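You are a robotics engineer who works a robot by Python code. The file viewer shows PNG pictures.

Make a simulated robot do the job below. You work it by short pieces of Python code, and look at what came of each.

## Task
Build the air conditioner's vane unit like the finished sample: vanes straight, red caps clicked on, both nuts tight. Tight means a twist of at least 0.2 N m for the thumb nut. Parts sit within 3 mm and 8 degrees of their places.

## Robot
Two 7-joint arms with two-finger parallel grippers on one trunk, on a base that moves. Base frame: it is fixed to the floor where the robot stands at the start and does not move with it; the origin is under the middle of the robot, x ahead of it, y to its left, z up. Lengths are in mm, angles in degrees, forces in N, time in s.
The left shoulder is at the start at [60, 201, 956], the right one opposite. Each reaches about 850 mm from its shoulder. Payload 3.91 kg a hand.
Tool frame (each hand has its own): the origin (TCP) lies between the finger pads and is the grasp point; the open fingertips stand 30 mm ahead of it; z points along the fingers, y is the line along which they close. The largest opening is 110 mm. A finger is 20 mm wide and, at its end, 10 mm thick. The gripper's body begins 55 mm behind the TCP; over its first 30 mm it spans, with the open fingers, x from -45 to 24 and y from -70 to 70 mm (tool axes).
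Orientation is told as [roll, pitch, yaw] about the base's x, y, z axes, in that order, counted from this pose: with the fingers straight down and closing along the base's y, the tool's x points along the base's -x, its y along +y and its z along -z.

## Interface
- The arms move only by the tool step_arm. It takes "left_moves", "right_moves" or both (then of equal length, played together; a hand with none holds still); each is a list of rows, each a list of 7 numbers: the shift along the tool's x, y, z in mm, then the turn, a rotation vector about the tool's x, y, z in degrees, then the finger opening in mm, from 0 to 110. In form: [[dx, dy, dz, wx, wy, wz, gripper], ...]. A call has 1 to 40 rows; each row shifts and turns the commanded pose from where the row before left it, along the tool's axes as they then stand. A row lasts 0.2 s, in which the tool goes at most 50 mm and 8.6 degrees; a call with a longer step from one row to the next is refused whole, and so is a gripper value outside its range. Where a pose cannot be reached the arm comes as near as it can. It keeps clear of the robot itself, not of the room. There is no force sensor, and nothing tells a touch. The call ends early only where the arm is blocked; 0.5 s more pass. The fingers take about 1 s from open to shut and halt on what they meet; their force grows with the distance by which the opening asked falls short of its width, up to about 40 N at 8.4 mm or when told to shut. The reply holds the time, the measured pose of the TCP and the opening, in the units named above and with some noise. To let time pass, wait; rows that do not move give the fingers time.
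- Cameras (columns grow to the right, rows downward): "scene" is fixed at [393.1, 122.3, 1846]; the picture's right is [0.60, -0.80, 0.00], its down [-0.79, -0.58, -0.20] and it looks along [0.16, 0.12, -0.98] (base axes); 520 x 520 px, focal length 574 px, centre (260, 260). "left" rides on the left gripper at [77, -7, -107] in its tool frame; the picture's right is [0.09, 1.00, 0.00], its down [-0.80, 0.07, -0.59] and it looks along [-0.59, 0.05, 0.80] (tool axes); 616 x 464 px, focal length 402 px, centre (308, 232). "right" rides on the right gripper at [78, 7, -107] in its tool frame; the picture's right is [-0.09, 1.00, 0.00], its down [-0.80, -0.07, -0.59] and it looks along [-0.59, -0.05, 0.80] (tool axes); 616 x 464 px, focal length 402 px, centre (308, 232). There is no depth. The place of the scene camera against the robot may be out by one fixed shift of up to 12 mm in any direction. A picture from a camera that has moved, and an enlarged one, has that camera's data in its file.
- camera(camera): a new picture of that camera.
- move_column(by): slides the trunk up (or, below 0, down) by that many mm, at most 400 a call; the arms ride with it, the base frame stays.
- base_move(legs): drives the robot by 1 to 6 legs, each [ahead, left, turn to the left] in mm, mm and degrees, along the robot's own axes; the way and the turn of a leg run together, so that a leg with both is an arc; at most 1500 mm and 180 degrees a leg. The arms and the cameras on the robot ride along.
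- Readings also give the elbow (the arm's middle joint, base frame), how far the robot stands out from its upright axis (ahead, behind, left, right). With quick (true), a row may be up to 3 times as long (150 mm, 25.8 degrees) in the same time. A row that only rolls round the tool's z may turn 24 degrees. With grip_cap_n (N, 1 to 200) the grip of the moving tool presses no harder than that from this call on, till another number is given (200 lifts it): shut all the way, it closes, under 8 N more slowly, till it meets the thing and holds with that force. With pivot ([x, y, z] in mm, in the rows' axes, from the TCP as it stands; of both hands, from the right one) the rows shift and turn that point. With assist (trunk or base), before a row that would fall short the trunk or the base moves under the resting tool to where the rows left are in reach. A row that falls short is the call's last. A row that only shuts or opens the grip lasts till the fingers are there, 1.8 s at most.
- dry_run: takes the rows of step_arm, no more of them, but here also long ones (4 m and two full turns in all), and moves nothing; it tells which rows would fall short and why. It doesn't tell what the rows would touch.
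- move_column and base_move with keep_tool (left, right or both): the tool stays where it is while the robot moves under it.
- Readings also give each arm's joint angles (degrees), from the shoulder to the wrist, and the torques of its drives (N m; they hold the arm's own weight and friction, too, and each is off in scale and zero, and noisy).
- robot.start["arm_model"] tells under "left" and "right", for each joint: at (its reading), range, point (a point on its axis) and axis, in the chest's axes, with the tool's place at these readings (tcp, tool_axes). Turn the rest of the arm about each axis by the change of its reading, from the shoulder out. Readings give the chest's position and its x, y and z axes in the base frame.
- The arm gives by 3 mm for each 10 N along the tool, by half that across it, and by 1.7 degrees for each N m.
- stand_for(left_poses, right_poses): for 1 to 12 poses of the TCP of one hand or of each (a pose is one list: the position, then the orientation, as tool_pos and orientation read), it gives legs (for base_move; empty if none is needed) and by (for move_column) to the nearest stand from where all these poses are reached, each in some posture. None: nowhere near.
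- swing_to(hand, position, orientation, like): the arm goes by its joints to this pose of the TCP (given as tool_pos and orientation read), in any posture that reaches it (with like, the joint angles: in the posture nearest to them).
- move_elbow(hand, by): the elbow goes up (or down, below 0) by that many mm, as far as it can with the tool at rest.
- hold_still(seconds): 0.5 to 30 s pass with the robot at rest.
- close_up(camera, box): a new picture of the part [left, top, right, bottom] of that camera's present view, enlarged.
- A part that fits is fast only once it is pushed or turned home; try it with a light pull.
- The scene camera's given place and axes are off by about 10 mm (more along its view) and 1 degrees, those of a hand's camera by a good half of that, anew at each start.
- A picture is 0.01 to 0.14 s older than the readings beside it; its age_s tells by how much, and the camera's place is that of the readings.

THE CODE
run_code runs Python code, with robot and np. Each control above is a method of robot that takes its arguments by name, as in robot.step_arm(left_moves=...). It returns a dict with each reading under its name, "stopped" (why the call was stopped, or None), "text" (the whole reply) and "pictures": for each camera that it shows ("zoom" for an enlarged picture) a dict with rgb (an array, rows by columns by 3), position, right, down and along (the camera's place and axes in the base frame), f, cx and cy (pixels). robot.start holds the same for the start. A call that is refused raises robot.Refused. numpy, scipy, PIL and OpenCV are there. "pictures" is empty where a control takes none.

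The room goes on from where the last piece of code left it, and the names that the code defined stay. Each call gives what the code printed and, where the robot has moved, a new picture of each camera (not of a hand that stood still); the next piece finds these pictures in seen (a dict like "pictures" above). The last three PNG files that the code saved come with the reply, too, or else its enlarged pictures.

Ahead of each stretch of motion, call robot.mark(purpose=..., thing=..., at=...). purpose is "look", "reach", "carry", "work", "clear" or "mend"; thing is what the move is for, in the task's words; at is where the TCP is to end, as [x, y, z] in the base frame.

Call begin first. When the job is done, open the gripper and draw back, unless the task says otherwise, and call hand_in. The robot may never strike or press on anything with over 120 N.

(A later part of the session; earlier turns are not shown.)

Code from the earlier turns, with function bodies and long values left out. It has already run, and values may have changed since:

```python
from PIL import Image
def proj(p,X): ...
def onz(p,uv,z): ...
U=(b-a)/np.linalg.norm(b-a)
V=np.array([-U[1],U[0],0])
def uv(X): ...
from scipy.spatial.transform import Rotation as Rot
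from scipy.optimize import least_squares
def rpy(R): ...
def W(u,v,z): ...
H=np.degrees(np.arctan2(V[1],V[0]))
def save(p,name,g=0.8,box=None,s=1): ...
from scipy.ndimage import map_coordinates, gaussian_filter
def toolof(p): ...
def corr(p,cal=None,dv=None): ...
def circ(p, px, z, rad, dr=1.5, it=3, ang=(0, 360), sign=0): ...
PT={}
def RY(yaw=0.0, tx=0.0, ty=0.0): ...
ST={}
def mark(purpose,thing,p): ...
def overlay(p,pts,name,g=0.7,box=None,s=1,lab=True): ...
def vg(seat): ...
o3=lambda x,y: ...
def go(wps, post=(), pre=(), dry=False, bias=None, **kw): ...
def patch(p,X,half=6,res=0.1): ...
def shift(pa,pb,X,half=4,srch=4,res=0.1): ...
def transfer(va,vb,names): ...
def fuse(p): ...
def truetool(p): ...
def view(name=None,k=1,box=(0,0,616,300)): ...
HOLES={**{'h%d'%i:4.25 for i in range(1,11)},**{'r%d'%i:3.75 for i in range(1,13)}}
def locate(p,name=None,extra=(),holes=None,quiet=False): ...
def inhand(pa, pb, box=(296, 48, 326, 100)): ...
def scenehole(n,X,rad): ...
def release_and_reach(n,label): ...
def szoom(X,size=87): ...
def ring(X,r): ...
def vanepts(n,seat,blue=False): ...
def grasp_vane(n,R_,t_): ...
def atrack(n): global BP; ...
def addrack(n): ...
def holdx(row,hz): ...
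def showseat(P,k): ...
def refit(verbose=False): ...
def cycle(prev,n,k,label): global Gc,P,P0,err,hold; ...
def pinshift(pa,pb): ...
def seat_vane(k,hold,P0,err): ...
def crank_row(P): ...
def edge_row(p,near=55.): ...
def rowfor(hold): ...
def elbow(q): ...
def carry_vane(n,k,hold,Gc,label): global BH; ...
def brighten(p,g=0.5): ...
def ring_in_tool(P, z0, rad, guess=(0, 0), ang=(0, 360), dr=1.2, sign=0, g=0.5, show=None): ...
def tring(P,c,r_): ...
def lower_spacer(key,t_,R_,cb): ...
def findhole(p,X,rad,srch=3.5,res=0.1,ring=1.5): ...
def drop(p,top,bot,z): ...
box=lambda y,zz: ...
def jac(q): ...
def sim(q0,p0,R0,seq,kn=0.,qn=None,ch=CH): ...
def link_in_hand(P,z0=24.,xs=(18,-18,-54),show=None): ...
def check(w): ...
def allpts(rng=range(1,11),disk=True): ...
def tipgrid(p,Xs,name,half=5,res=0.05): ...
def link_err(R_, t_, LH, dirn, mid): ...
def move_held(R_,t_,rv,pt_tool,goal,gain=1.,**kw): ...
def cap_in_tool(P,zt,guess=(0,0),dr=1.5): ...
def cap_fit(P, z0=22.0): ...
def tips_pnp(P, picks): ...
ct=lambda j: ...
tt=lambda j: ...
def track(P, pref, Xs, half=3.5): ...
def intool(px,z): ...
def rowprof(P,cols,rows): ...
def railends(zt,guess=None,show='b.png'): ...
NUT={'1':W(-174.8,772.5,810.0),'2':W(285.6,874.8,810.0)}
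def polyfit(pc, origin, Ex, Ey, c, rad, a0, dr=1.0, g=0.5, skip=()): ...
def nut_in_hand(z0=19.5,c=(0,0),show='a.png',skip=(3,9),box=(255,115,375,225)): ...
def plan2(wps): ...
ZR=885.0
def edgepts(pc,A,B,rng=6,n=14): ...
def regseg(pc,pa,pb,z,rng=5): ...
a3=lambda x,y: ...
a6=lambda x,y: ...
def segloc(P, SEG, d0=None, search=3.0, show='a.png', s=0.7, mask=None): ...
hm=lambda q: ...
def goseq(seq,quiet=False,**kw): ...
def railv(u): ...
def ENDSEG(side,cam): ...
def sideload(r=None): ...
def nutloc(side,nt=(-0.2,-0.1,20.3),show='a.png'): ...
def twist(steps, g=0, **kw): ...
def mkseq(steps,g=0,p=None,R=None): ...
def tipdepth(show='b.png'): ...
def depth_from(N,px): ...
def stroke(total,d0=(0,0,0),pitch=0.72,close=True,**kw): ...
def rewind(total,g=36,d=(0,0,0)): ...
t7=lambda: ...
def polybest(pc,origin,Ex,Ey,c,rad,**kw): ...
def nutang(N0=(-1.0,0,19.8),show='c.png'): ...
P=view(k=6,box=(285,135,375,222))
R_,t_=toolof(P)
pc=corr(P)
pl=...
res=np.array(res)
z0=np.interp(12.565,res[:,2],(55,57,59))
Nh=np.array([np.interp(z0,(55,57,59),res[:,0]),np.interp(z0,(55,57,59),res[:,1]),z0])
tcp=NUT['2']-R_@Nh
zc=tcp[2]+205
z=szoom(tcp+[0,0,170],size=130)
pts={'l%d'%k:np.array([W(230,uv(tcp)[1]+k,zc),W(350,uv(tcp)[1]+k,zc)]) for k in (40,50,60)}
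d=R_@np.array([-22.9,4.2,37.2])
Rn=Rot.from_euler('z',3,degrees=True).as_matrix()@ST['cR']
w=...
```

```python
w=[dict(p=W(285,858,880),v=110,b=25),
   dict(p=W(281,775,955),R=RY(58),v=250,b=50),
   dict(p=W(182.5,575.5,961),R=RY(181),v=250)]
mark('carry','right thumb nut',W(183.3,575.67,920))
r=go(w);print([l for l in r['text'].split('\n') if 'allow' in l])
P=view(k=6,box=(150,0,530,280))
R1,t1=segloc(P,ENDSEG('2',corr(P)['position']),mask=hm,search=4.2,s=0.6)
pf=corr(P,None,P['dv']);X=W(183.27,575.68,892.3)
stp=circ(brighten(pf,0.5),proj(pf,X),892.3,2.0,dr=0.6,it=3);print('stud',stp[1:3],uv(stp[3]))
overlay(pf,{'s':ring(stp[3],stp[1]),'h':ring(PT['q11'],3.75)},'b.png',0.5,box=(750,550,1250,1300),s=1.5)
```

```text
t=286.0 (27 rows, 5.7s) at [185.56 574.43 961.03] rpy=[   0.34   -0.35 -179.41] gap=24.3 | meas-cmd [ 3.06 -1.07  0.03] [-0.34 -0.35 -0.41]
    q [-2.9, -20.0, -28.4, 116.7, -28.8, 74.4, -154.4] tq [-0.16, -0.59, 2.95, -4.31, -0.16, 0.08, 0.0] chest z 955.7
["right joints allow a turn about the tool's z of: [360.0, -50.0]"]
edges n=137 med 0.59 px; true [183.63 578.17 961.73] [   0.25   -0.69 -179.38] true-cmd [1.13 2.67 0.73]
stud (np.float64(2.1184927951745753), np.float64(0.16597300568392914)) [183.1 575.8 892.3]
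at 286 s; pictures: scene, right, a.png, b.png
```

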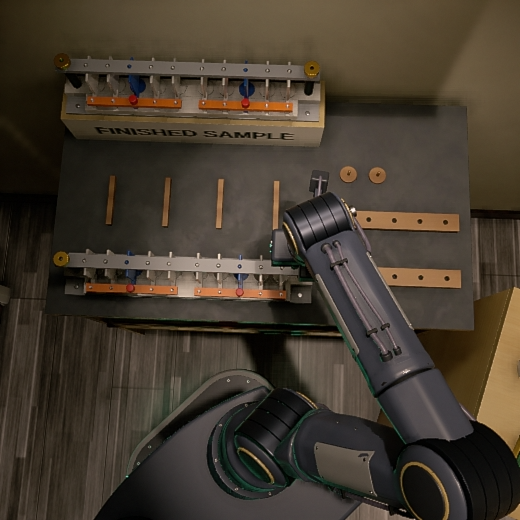

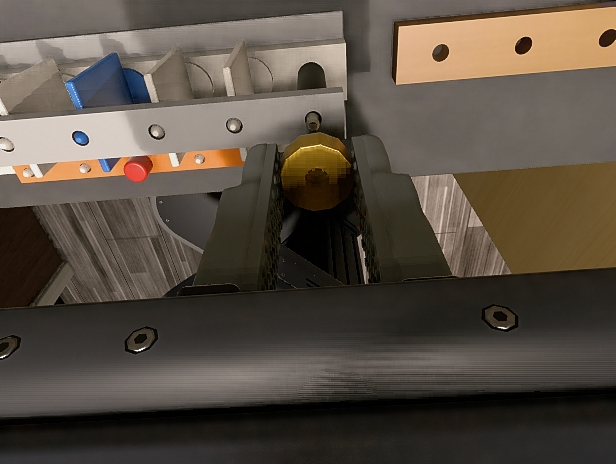

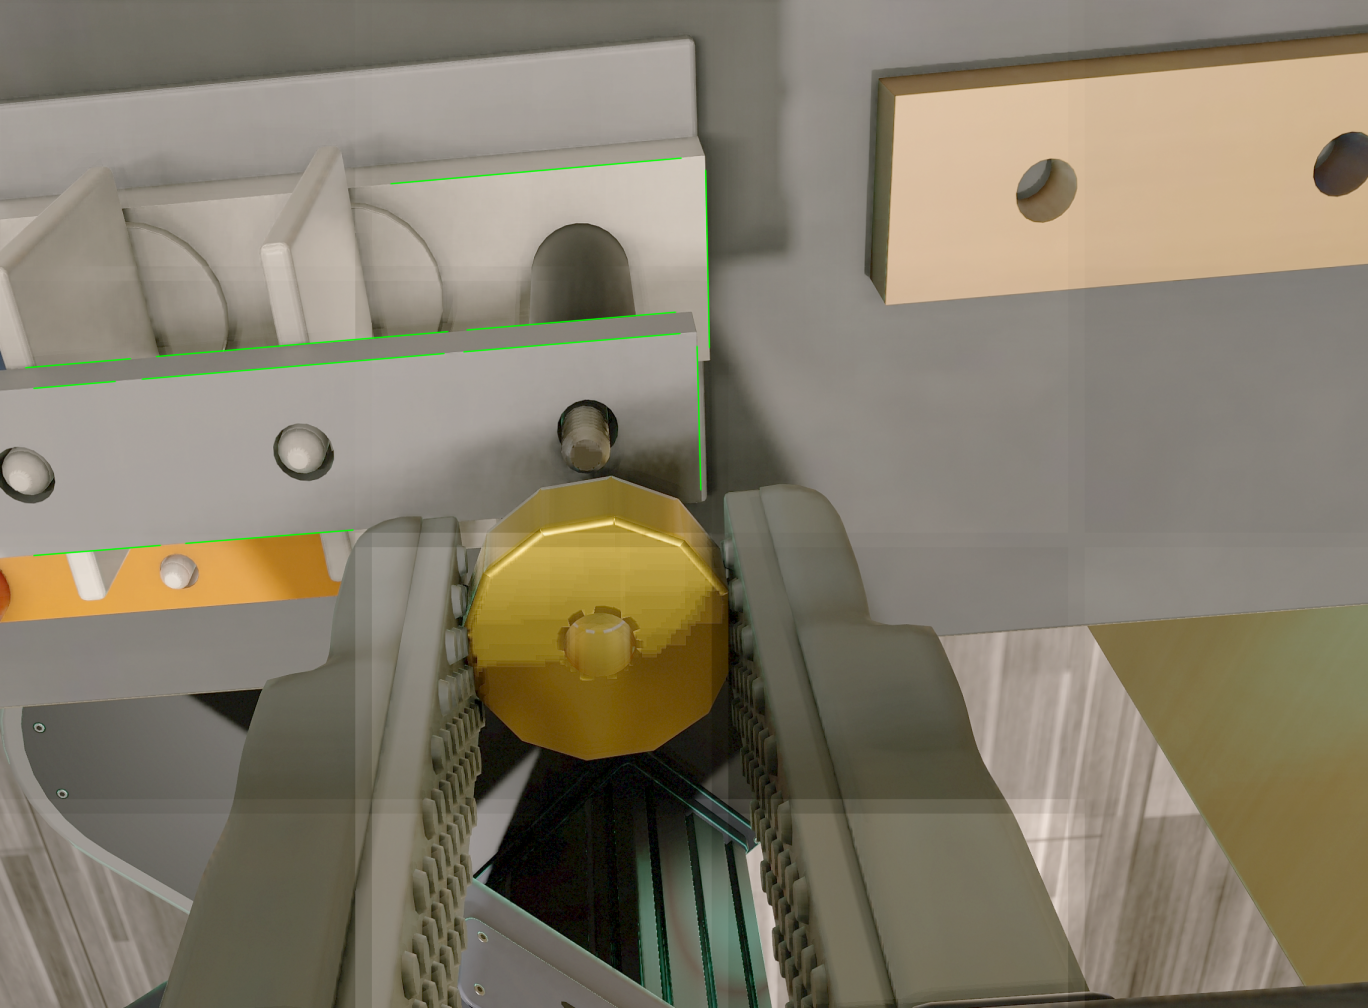

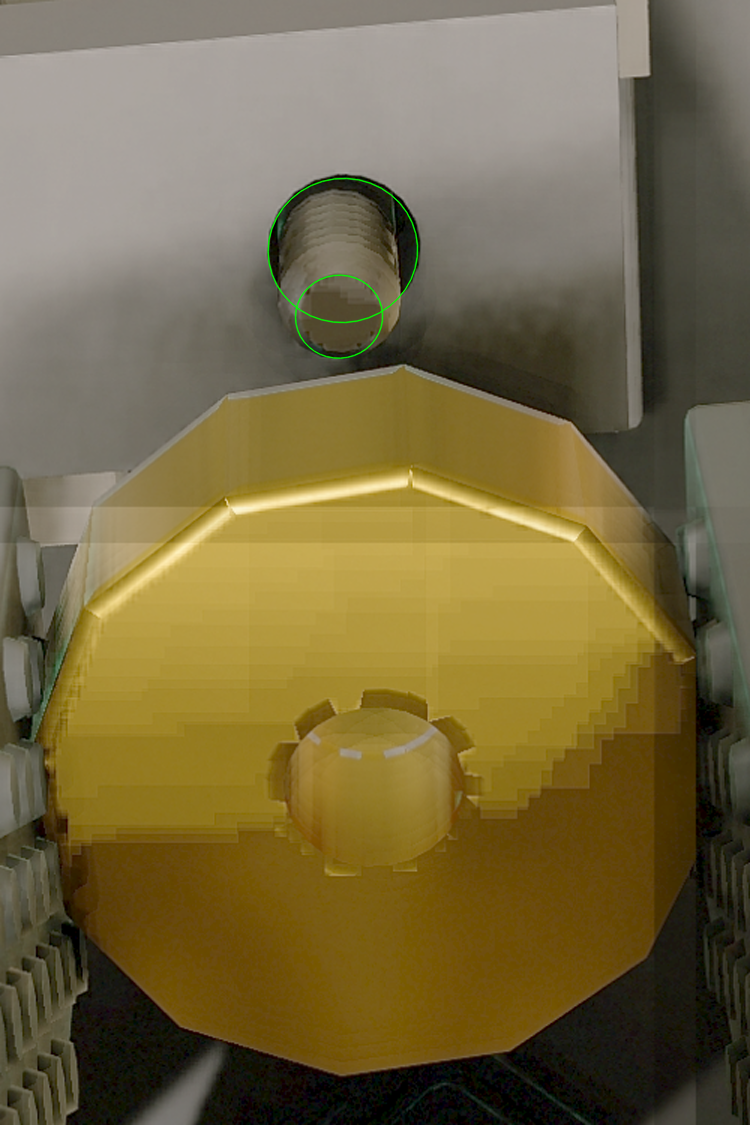

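```python
P=view(k=6,box=(60,0,616,200))
def segloc(P,SEG,search=3.0,show='a.png',s=0.7,mask=None,holes=False,d0=None):
    pc0=corr(P);k_=P['f']/402.1
    X=np.vstack([np.linspace(A,B,16) for A,B in SEG.values()]);nm=np.repeat(list(SEG),16);q=proj(pc0,X);Hh,Ww=P['rgb'].shape[:2]
    ok=(q[:,0]>8)&(q[:,1]>8)&(q[:,0]<Ww-9)&(q[:,1]<Hh-9)
    if mask is not None:ok&=~mask(q/k_+[308-P['cx']/k_,232-P['cy']/k_])
    X,nm=X[ok],nm[ok]
    if d0 is None:
        im=gaussian_filter(brighten(pc0,0.5)['rgb'].astype(np.float32),(1.5,1.5,0))
        G=np.minimum(np.sqrt((np.gradient(im,axis=0)**2+np.gradient(im,axis=1)**2).sum(2)),6);best=[]
        for dz in np.arange(-2.5,2.6,0.5):
            for dx in np.arange(-search,search+.01,0.15):
                for dy in np.arange(-search,search+.01,0.15):
                    q=proj(pc0,X-[dx,dy,dz]).round().astype(int);best.append((G[np.clip(q[:,1],0,Hh-1),np.clip(q[:,0],0,Ww-1)].mean(),dx,dy,dz))
        d=np.r_[max(best)[1:],0,0,0]
    else:d=np.array(d0)
    hs=[]
    if holes:
        for n,rad in HOLES.items():
            q=findhole(corr(P,None,d),PT[n],rad)
            if q is not None:hs.append((PT[n],q))
    for rng in (6,4):
        pc=corr(P,None,d);ob=[]
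        for k,(A,B) in SEG.items():
            Xs=X[nm==k]
            if len(Xs)>=3:ob.append((A,B,edgepts(pc,Xs[0],Xs[-1],rng,len(Xs))))
        def f(d):
            q=corr(P,None,d);o=[]
            for A,B,E in ob:
                a,b_=proj(q,A),proj(q,B);t=(b_-a)/np.linalg.norm(b_-a);o.append(((E-a)@[-t[1],t[0]])/2.0)
            o+=[(proj(q,Xh)-px)/1.0 for Xh,px in hs]
            return np.r_[np.concatenate(o),d/np.repeat((1.5,0.1),3)]
        sol=least_squares(f,d,loss='soft_l1',f_scale=1.5);d=sol.x
    pc=corr(P,None,d);P['dv']=d;R_,t_=truetool(pc)
    print('n=%d holes %s med %.2f px; true'%(len(sol.fun)-6,[np.linalg.norm(proj(pc,Xh)-px).round(1) for Xh,px in hs],np.median(abs(sol.fun[:-6]))*2),uv(t_),rpy(R_)-[0,0,H],'true-cmd',uv(t_-P['cc']))
    overlay(pc,{k:np.array([X[nm==k][0],X[nm==k][-1]]) for k in SEG if (nm==k).sum()>=3},show,0.5,s=s)
    return R_,t_
R1,t1=locate(P)
SA=ENDSEG('2',corr(P)['position']);SB={k:v for k,v in SA.items() if k[0]=='B'}
R1,t1=segloc(P,SB,mask=hm,holes=True,d0=P['dv'],s=0.45)
pf=corr(P,None,P['dv'])
for i in (8,9,10):
    q,r_,e,X=circ(brighten(pf,0.5),proj(pf,PT['q%d'%i]),ZR,3.75,dr=0.7,it=3,sign=1);print(i,uv(X-PT['q%d'%i]),r_,e)
SEG2=dict(SB)
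for k,(A,B) in SA.items():
    if k in('bf0','bf1','bf2','te','tn2'):print(k,uv(A),uv(B));SEG2[k]=regseg(pf,proj(pf,A),proj(pf,B),A[2],rng=9)
```

```text
loc kA1:0.6 kA2:0.1 kA3:0.4 
    true [183.93 576.78 960.57] [   0.27   -0.28 -179.47] true-cmd [ 1.43  1.28 -0.43] [-0.28 -0.28 -0.47]
n=38 holes [np.float64(0.9), np.float64(0.4), np.float64(0.5)] med 0.18 px; true [183.73 577.11 961.09] [   0.25   -0.34 -179.5 ] true-cmd [1.23 1.61 0.09]
8 [0.61 0.08 0.  ] 3.764258148600901 0.002671028310917478
9 [0.46 0.   0.  ] 3.7789369119083087 0.0026739598317340185
10 [ 0.31 -0.08  0.  ] 3.774666195667825 0.0003955904820975853
bf0 [195.5  587.32 877.  ] [169.24 587.27 877.  ]
[195.5  586.87 877.  ] [169.24 586.89 877.  ] 0.005
bf1 [166.89 587.27 877.  ] [129.65 587.2  877.  ]
[166.89 586.89 877.  ] [129.65 586.92 877.  ] 0.008
bf2 [126.37 587.2  877.  ] [ 75.16 587.11 877.  ]
[126.37 586.94 877.  ] [ 75.16 586.94 877.  ] 0.019
tn2 [126.37 565.2  885.  ] [ 75.16 565.11 885.  ]
[126.37 565.1  885.  ] [ 75.16 565.1  885.  ] 0.009
te [197.47 567.01 885.  ] [197.47 585.63 885.  ]
[197.57 567.01 885.  ] [197.47 585.63 885.  ] 0.022
at 286 s; pictures: a.png
```

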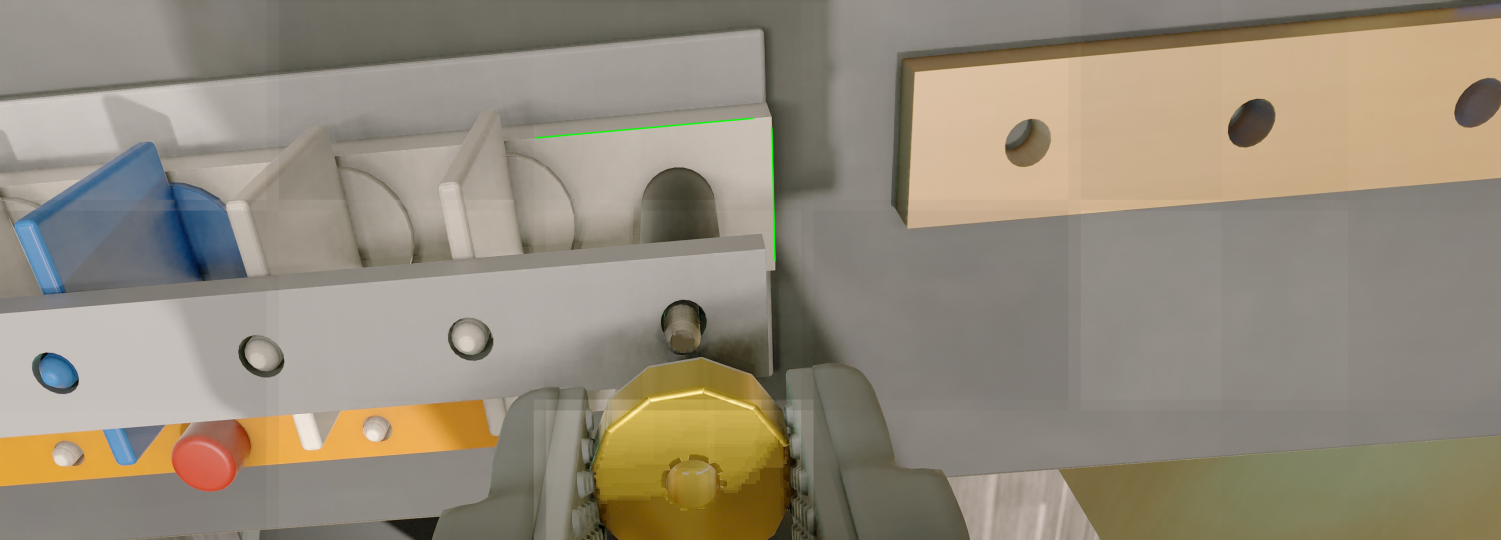

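```python
nb=np.array([-0.05,-0.05,33.0]);print(uv(t1+R1@nb))
e=W(183.27,575.68,895.8)-(t1+R1@nb);e[:2]*=0.85
r=go([dict(p=ST['cc']+np.r_[e[:2],-12],v=60,b=6),dict(p=ST['cc']+e,v=45)])
P=view(k=6,box=(60,0,616,200));R2,t2=locate(P)
R2,t2=segloc(P,SEG2,mask=hm,holes=True,d0=P['dv'],s=0.45);print('nut bottom',uv(t2+R2@nb))
```

```text
[183.83 576.87 928.09]
t=287.9 (4 rows, 1.9s) at [183.75 573.49 928.51] rpy=[   0.2    -0.39 -179.39] gap=24.3 | meas-cmd [ 1.73 -1.   -0.2 ] [-0.39 -0.21 -0.39]
    q [-2.5, -17.7, -31.8, 120.9, -29.4, 67.1, -154.9] tq [0.31, -0.16, 2.33, -3.75, -0.11, -0.1, 0.07] chest z 955.7
loc kA1:0.2 kA2:0.1 
    true [183.17 575.78 928.32] [   0.19   -0.3  -179.35] true-cmd [ 1.14  1.29 -0.39] [-0.3  -0.19 -0.35]
n=101 holes [np.float64(0.7), np.float64(0.3)] med 0.13 px; true [182.89 575.74 928.53] [   0.24   -0.29 -179.3 ] true-cmd [ 0.87  1.25 -0.18]
nut bottom [182.99 575.53 895.53]
at 288 s; pictures: scene, right, a.png
```

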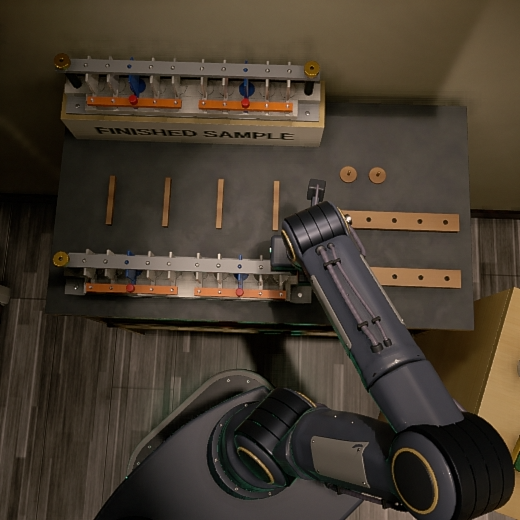

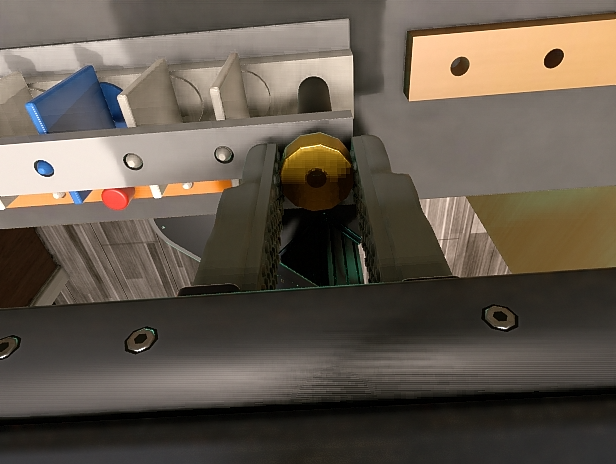

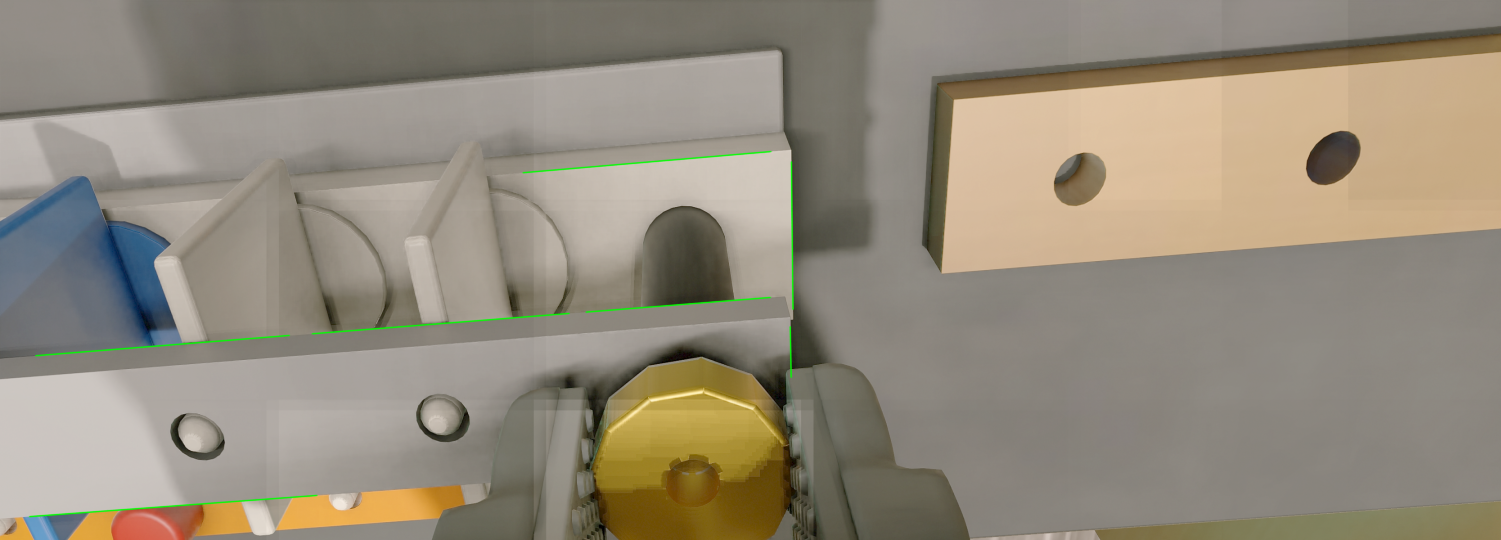

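```python
p1=ST['cc']+0.3*U+0.2*V
r=go([dict(p=p1-[0,0,2],v=12,b=1),dict(p=p1-[0,0,7.6],v=10)]);print(sideload())
P=view(k=6,box=(60,0,616,200));R2,t2=locate(P)
R2,t2=segloc(P,SEG2,mask=hm,holes=True,d0=P['dv'],s=0.45);print('nut bottom',uv(t2+R2@nb))
nutang((0,0,20.2));tipdepth()
```

```text
t=288.9 (4 rows, 1.0s) at [184.28 573.87 922.04] rpy=[   0.24   -0.35 -179.38] gap=24.3 | meas-cmd [ 1.96 -0.82  0.93] [-0.34 -0.24 -0.38]
    q [-2.4, -17.0, -32.6, 121.6, -29.4, 65.6, -155.2] tq [0.21, -0.25, 2.92, -3.38, 0.04, -0.41, 0.07] chest z 955.7
[-1.28  1.26]
loc kA1:0.2 kA2:0.1 
    true [183.4  575.87 921.75] [   0.22   -0.3  -179.35] true-cmd [1.07 1.18 0.64] [-0.3  -0.22 -0.35]
n=95 holes [np.float64(0.7), np.float64(0.3)] med 0.12 px; true [183.15 575.95 921.97] [   0.26   -0.33 -179.32] true-cmd [0.83 1.26 0.86]
nut bottom [183.26 575.71 888.97]
    nut at [-0.31 -0.12 12.15] angle in tool -3.8 (e 0.073)
at 289 s; pictures: scene, right, a.png, c.png, b.png
```

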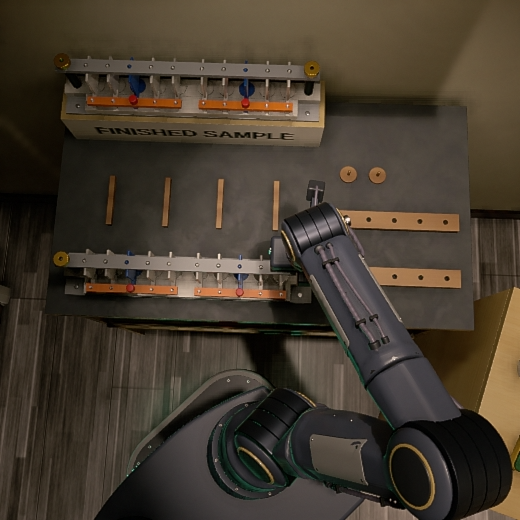

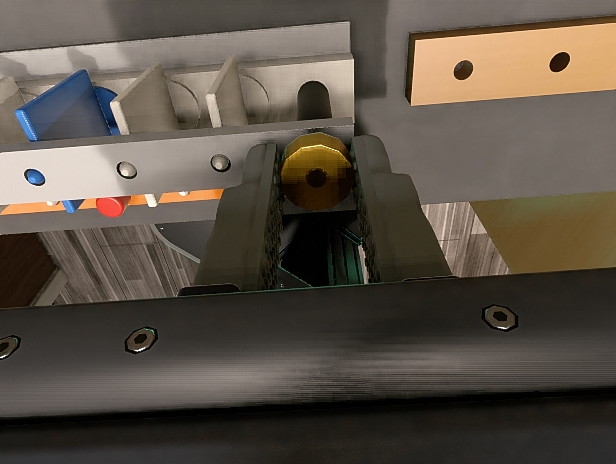

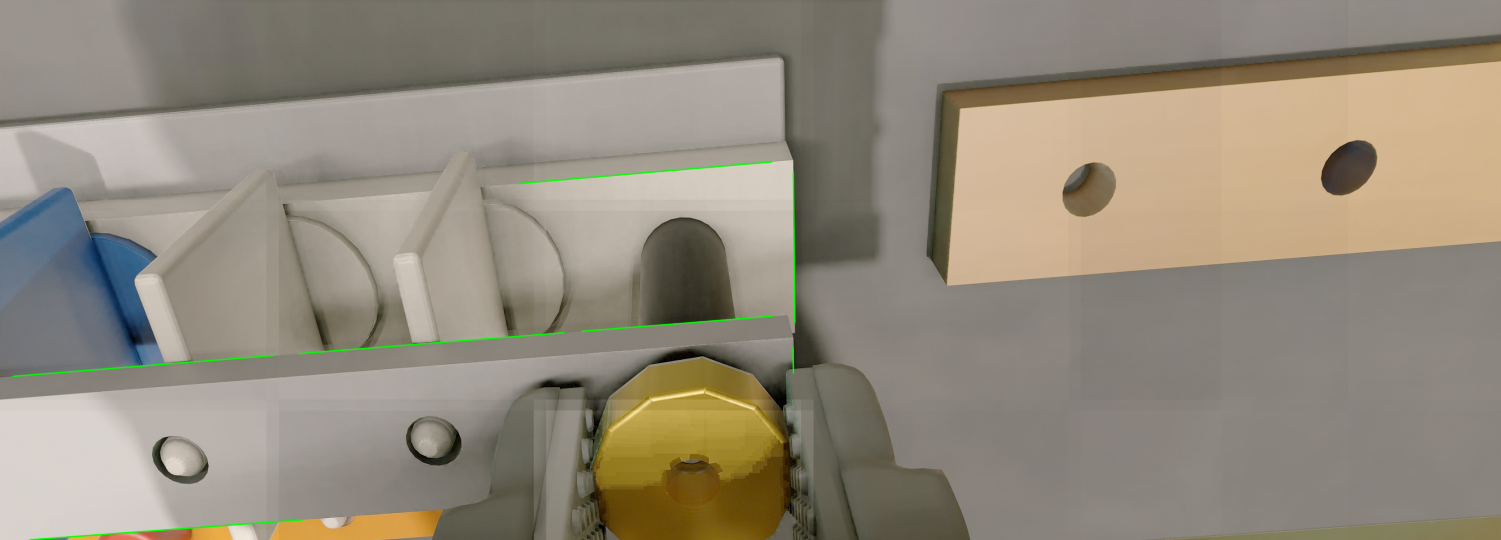

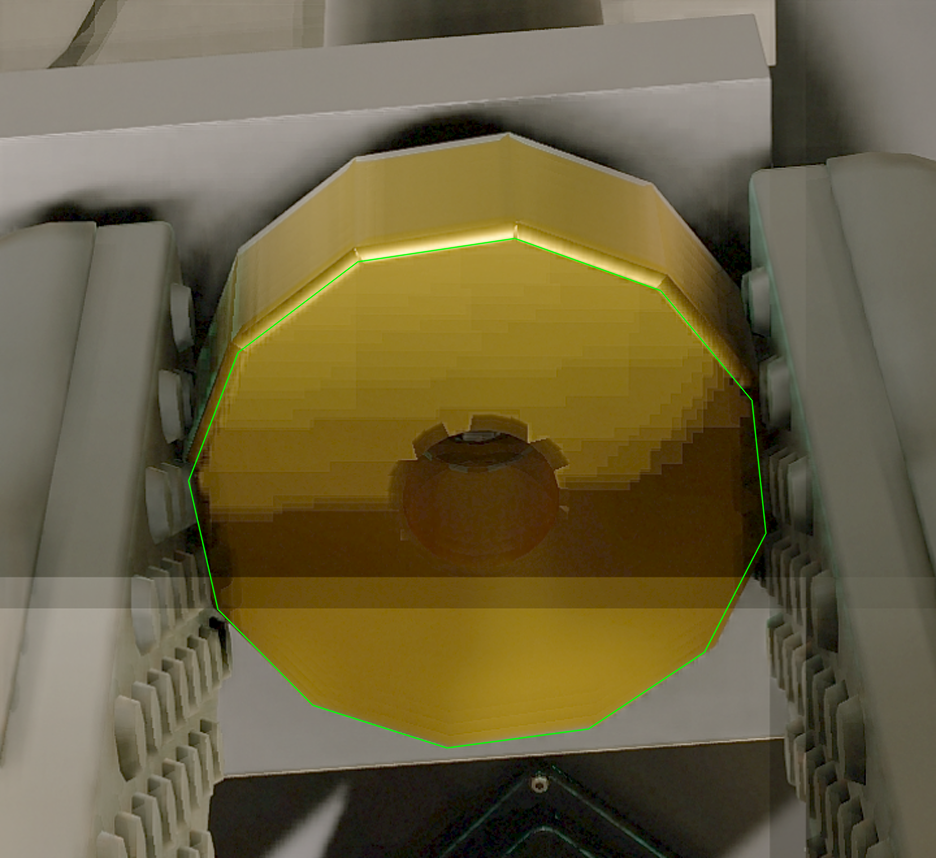

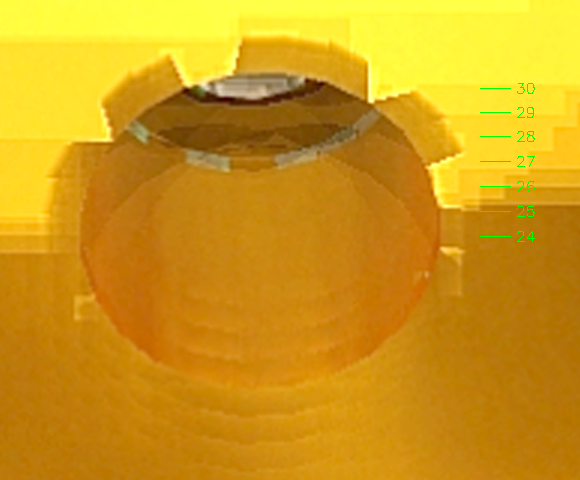

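```python
mark('work','right thumb nut',ST['cc']-[0,0,4])
r=twist([(8,(0.1,-0.1,-0.3)),18,22,22,22,22,22,18,(8,(0,0,-0.2))])
F=sideload();dF=np.clip(-F*0.13,-1.5,1.5)
if np.linalg.norm(F)<15 and t7()<0.2:
    r=twist([(8,(dF[0],dF[1],-0.2)),18,22,22,22,22,22,18,(8,(0,0,-0.2))])
print([l for l in r['text'].split('\n') if 'allow' in l])
a=nutang((0,0,20.2));tipdepth()
```

```text
t=291.1 at [182.86 575.9  921.27] yaw 18.3 gap=24.3 | meas-cmd [0.43 1.31 0.66] [ 0.3   0.24 -0.67] 
    q [25.5, -14.1, -11.3, 121.7, -21.2, 61.1, -2.1] tq [1.1, -2.71, 1.28, -2.82, -0.17, 0.81, 0.04]
    side load [ 1.38 -3.34]
t=293.2 at [183.83 574.1  921.35] yaw -143.6 gap=24.1 | meas-cmd [ 1.59 -0.93  1.14] [ 0.02 -0.24 -0.65] 
    q [50.2, -13.9, 8.9, 121.8, -15.1, 59.2, 153.3] tq [0.12, -3.66, 1.51, -2.94, 0.13, -0.02, 0.03]
    side load [-1.09 -0.18]
["right joints allow a turn about the tool's z of: [20.0, -360.0]"]
    nut at [-0.15 -0.03 12.33] angle in tool -3.8 (e 0.059)
at 293 s; pictures: scene, right, c.png, b.png
```

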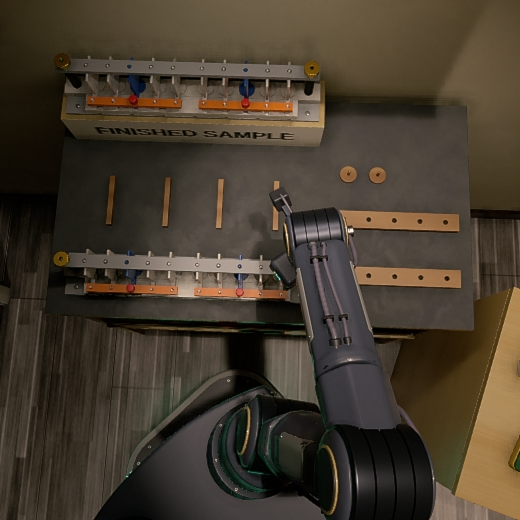

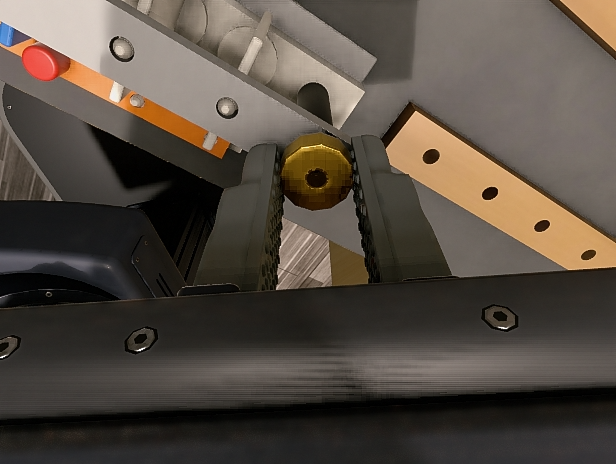

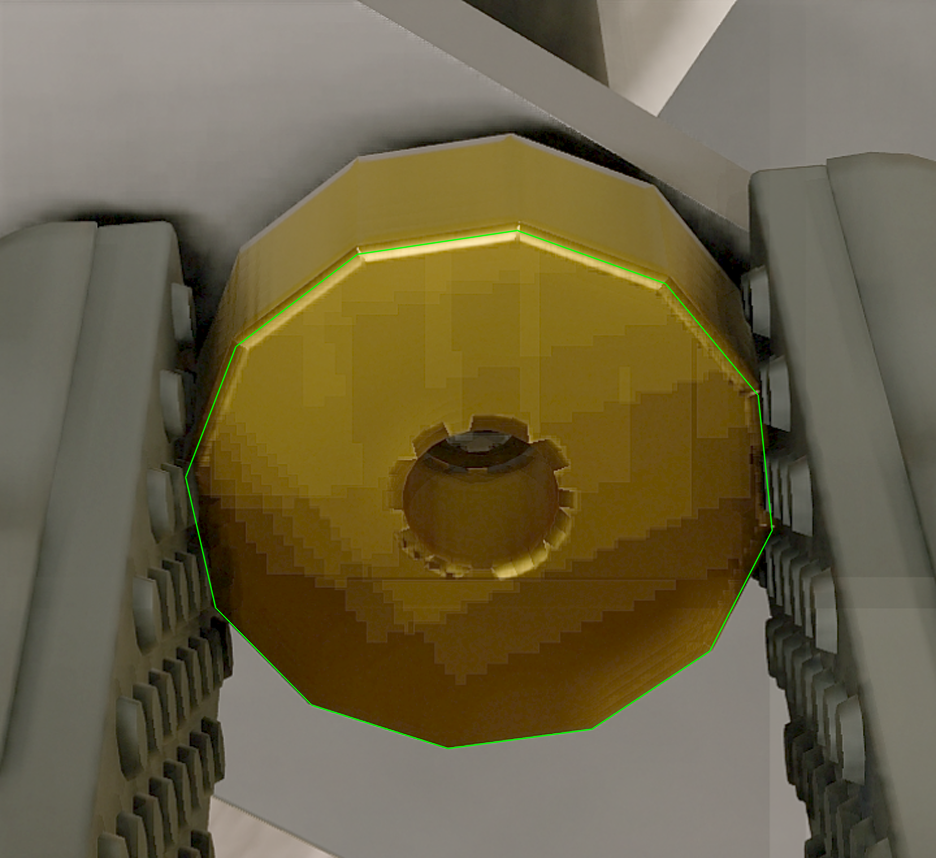

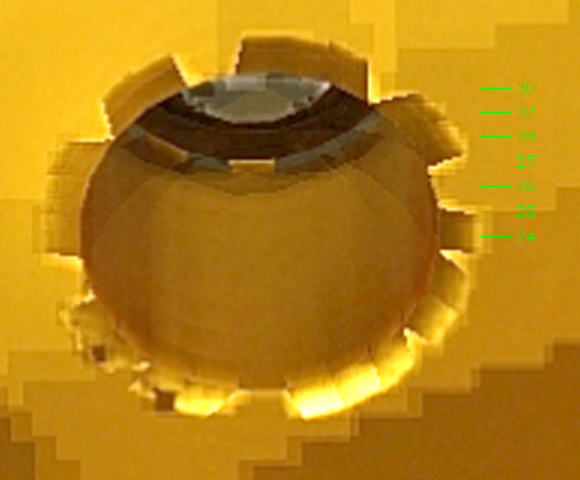

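```python
def nutfit(z=19.5,c=(0,0)):
    P=view(k=6,box=(255,115,375,225));R_,t_=toolof(P);pc=corr(P)
    t,e,pl=min((polyfit(pc,t_+z*R_[:,2],R_[:,0],R_[:,1],np.array(c)+[dx,dy],12.5,a0,dr=0.9) for a0 in (0,-5,5) for dx in (-1.2,0,1.2) for dy in (-1,0,1)),key=lambda x:x[1]+0.1*abs(x[0][2]-12.5))
    overlay(pc,{'p':pl},'c.png',0.5,s=1.0);a=(t[3]+15)%30-15;print('    nut at',t[:3].round(2),'angle in tool %.1f (e %.3f)'%(a,e));return t[:2],a
def regrip_stroke(back,total):
    rewind(back);c,a=nutfit()
    assert np.linalg.norm(c)<3
    d0=np.r_[c*0.55,0] if np.linalg.norm(c)>0.8 else (0,0,0)
    stroke(total,d0=d0,pitch=1.0);c,a=nutfit(19.5,(c[0]*0.5,0));tipdepth();return a
a=regrip_stroke(333.8,330)
```

```text
t=297.6 at [183.02 573.74 919.13] yaw -169.3 gap=36.0 | meas-cmd [ 0.77 -1.28 -1.08] [-0.17 -0.02 -0.12] 
    q [-4.9, -17.4, -34.7, 121.8, -30.2, 65.5, -164.5] tq [-0.13, -0.52, 2.26, -3.7, -0.13, 0.07, 0.02]
    nut at [-0.44  0.39 12.47] angle in tool 0.7 (e 0.027)
t=302.0 at [183.88 573.06 918.62] yaw -139.5 gap=23.1 | meas-cmd [ 1.64 -1.97 -0.67] [ 0.06  0.02 -0.35] 
    q [48.7, -13.7, 7.4, 122.1, -15.5, 58.8, 149.4] tq [-0.29, -4.31, 1.56, -3.54, 0.14, -0.19, 0.08]
    side load [-1.27  0.53]
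    nut at [-0.43 -0.06 12.4 ] angle in tool -5.8 (e 0.047)
at 302 s; pictures: scene, right, c.png, b.png
```

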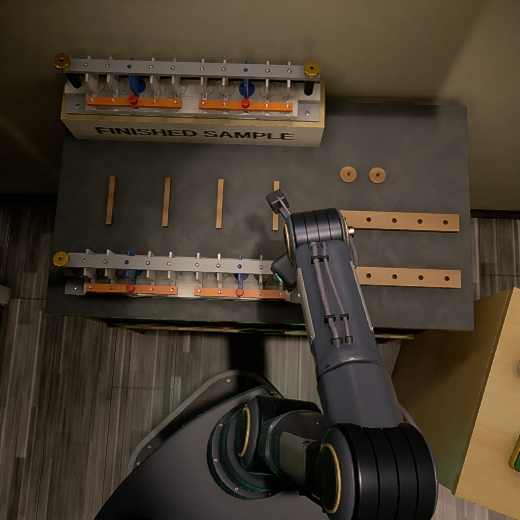

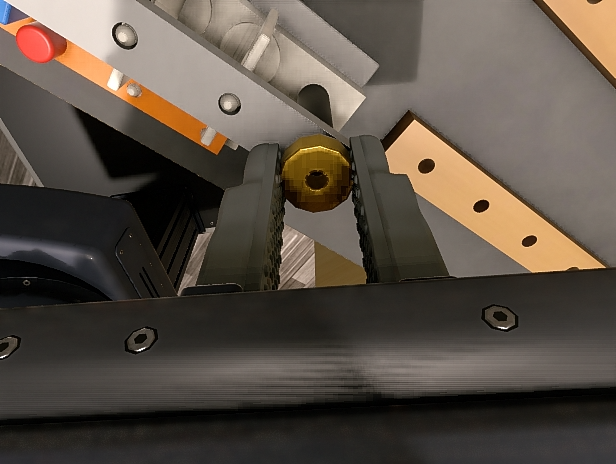

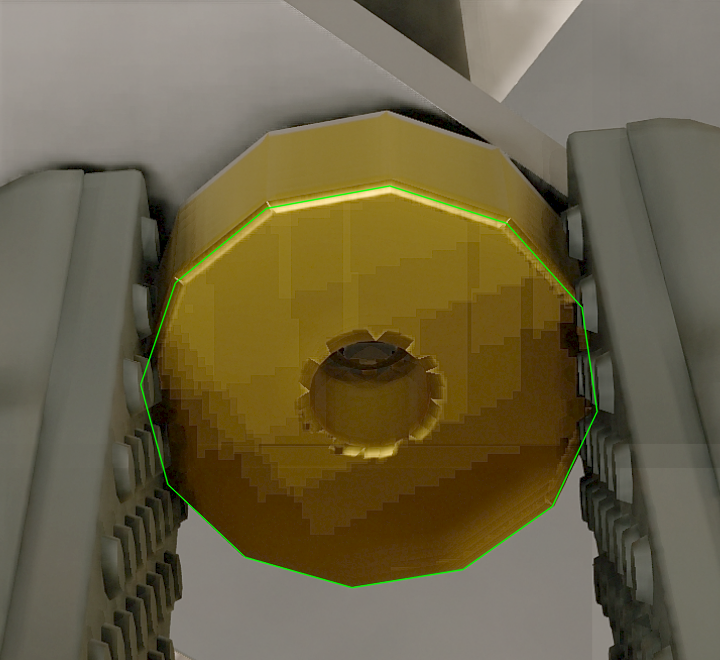

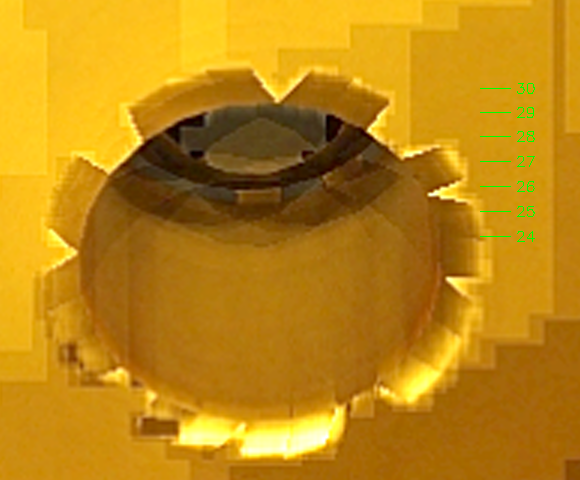

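```python
a=regrip_stroke(330,330)
Image.open('b.png').save('b3.png')
if t7()<0.16:a=regrip_stroke(330,330)
```

```text
t=306.6 at [183.2  573.29 918.03] yaw -169.6 gap=35.9 | meas-cmd [ 0.96 -1.73 -1.26] [-0.44 -0.26 -0.35] 
    q [-4.2, -16.9, -34.4, 121.9, -29.9, 65.0, -164.6] tq [-0.35, -0.76, 2.33, -3.78, -0.09, 0.11, 0.01]
    nut at [-0.78  0.51 12.56] angle in tool -5.5 (e 0.029)
t=311.6 at [183.69 574.76 917.56] yaw -139.4 gap=24.6 | meas-cmd [ 1.09  0.1  -0.82] [ 0.16 -0.17 -0.16] 
    q [49.0, -13.7, 7.8, 122.3, -15.5, 58.5, 149.4] tq [-0.23, -4.09, 1.62, -3.51, 0.07, 0.06, 0.06]
    side load [-0.74 -0.48]
    nut at [-0.51  0.12 12.23] angle in tool -5.8 (e 0.025)
t=315.9 at [184.74 574.1  916.88] yaw -169.2 gap=35.7 | meas-cmd [ 2.14 -0.56 -1.5 ] [-0.12 -0.12 -0.01] 
    q [-3.3, -17.0, -34.1, 122.1, -29.8, 64.5, -165.4] tq [-0.24, -0.03, 2.2, -4.05, -0.13, 0.06, 0.0]
    nut at [-0.72 -0.84 12.46] angle in tool -5.3 (e 0.046)
t=320.7 at [183.57 573.87 916.58] yaw -139.6 gap=24.1 | meas-cmd [ 1.35 -0.32 -0.88] [-0.23 -0.04 -0.37] 
    q [49.5, -13.4, 8.2, 122.1, -15.4, 58.7, 149.4] tq [-0.66, -3.57, 2.2, -3.65, 0.56, 0.13, 0.28]
    side load [-3.13 -1.2 ]
    nut at [-0.35 -0.05 12.4 ] angle in tool -3.5 (e 0.063)
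at 321 s; pictures: scene, b3.png, c.png, b.png
```

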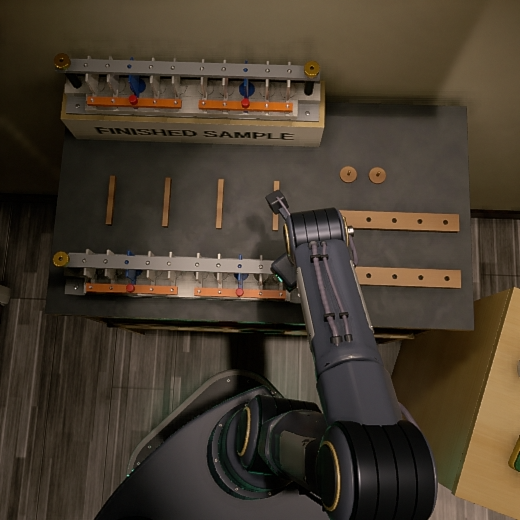

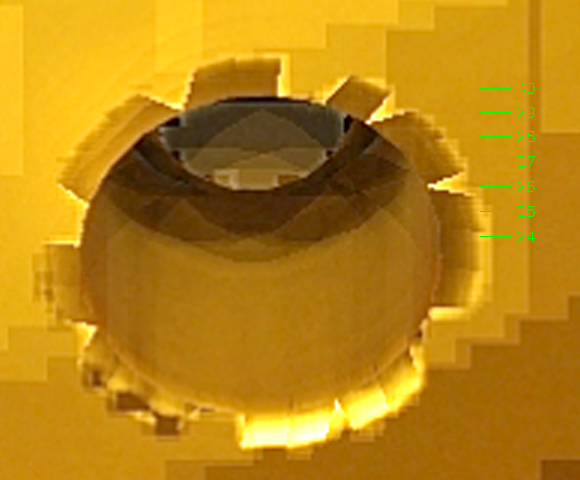

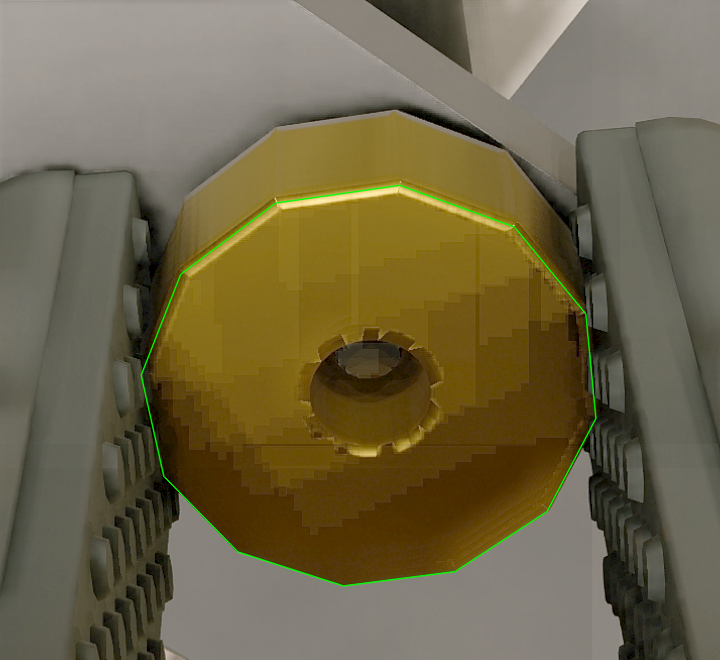

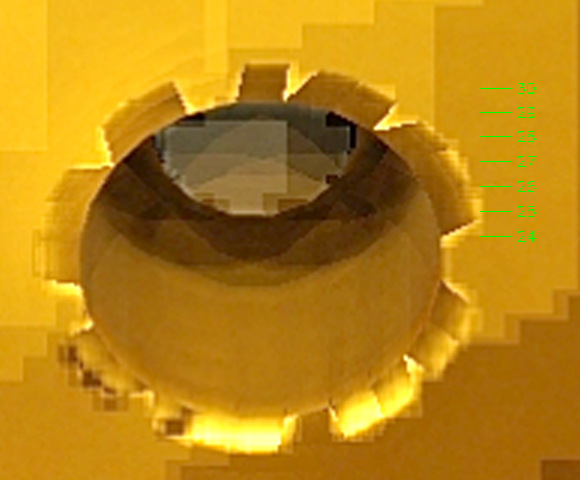

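```python
rs=[robot.hold_still(seconds=0.5) for i in range(3)]
print([r_['right_joint torques'] for r_ in rs],[round((r_['right_orientation'][2]-H+180)%360-180,2) for r_ in rs],(rpy(ST['cR'])[2]-H+180)%360-180)
print([l for l in rs[-1]['text'].split('\n') if 'allow' in l])
ST['r']=dict(rs[-1]);ST['r']['pictures']={}
P=view(k=6,box=(60,0,616,200));R2,t2=locate(P);print('nut top',uv(t2+R2@np.array([-0.3,0,19.8])))
pf=corr(P,None,P['dv'])
for i in (9,10):
    q,r_,e,X=circ(brighten(pf,0.5),proj(pf,PT['q%d'%i]),ZR,3.75,dr=0.7,it=3,sign=1);print(i,uv(X-PT['q%d'%i]),r_,e)
save(P,'a.png',0.6,s=0.45)
```

```text
[[-1.12, -3.98, 2.07, -3.5, 0.54, -0.11, 0.19], [-1.12, -3.96, 2.04, -3.5, 0.55, -0.13, 0.16], [-1.24, -3.9, 2.09, -3.47, 0.54, -0.13, 0.18]] [np.float64(-139.77), np.float64(-139.77), np.float64(-139.77)] -139.19999999999982
[]
loc kA1:0.2 
    true [183.73 575.55 916.29] [  -0.02   -0.15 -139.72] true-cmd [ 1.51  1.37 -1.17] [-0.12 -0.08 -0.52]
nut top [183.96 575.28 896.49]
9 [0.62 0.3  0.  ] 3.325355398170177 0.11690158427132258
10 [0.53 0.73 0.  ] 3.7627264797851194 0.005940480620313826
at 322 s; pictures: scene, a.png
```

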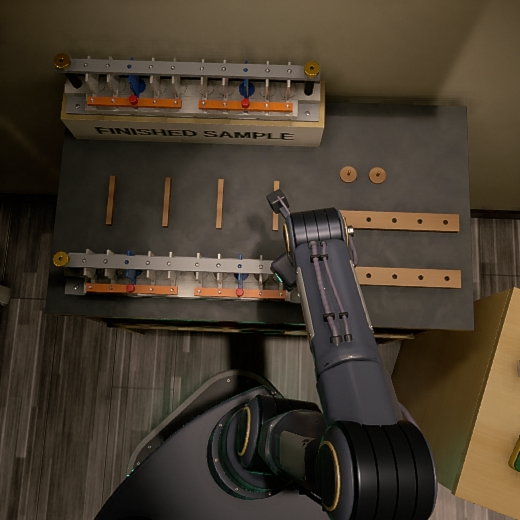

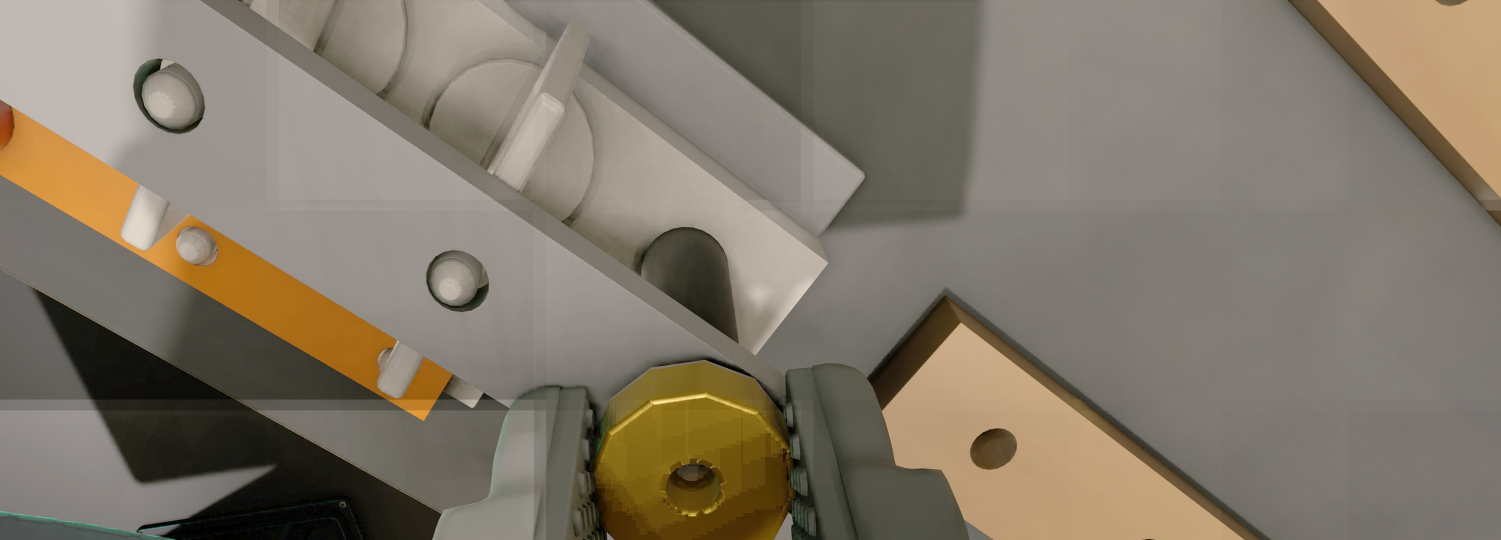

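```python
k=0
while t7()<0.42 and ST['r']['right_joint angles'][6]<163:
    r=twist([3,2.5]);nutfit(19.5,(-0.3,0));k+=1
tipdepth()
```

```text
t=322.8 at [183.76 573.06 916.11] yaw -144.8 gap=24.1 | meas-cmd [ 1.54 -1.12 -1.36] [-0.17 -0.15 -0.08] 
    q [50.4, -13.5, 8.8, 122.1, -15.1, 58.6, 154.4] tq [0.07, -4.42, 1.53, -3.3, 0.03, -0.1, 0.12]
    side load [-0.66  0.24]
    nut at [-0.33 -0.06 12.41] angle in tool -3.5 (e 0.048)
t=323.5 at [184.25 573.53 916.05] yaw -150.3 gap=24.1 | meas-cmd [ 2.03 -0.66 -1.41] [-0.15 -0.12 -0.08] 
    q [51.1, -13.5, 9.5, 122.2, -14.9, 58.5, 159.6] tq [-0.23, -4.17, 1.06, -3.41, 0.38, 0.12, 0.0]
    side load [-2.26 -0.99]
    nut at [-0.32  0.04 12.4 ] angle in tool -3.2 (e 0.037)
t=324.1 at [183.88 572.69 916.44] yaw -155.5 gap=24.1 | meas-cmd [ 1.66 -1.49 -1.02] [-0.15 -0.1   0.19] 
    q [51.9, -13.6, 10.1, 122.2, -14.7, 58.5, 164.6] tq [-0.18, -4.03, 1.01, -3.42, 0.42, 0.12, -0.04]
    side load [-2.46 -1.01]
    nut at [-0.32 -0.04 12.41] angle in tool -3.6 (e 0.039)
at 324 s; pictures: scene, right, c.png, b.png
```

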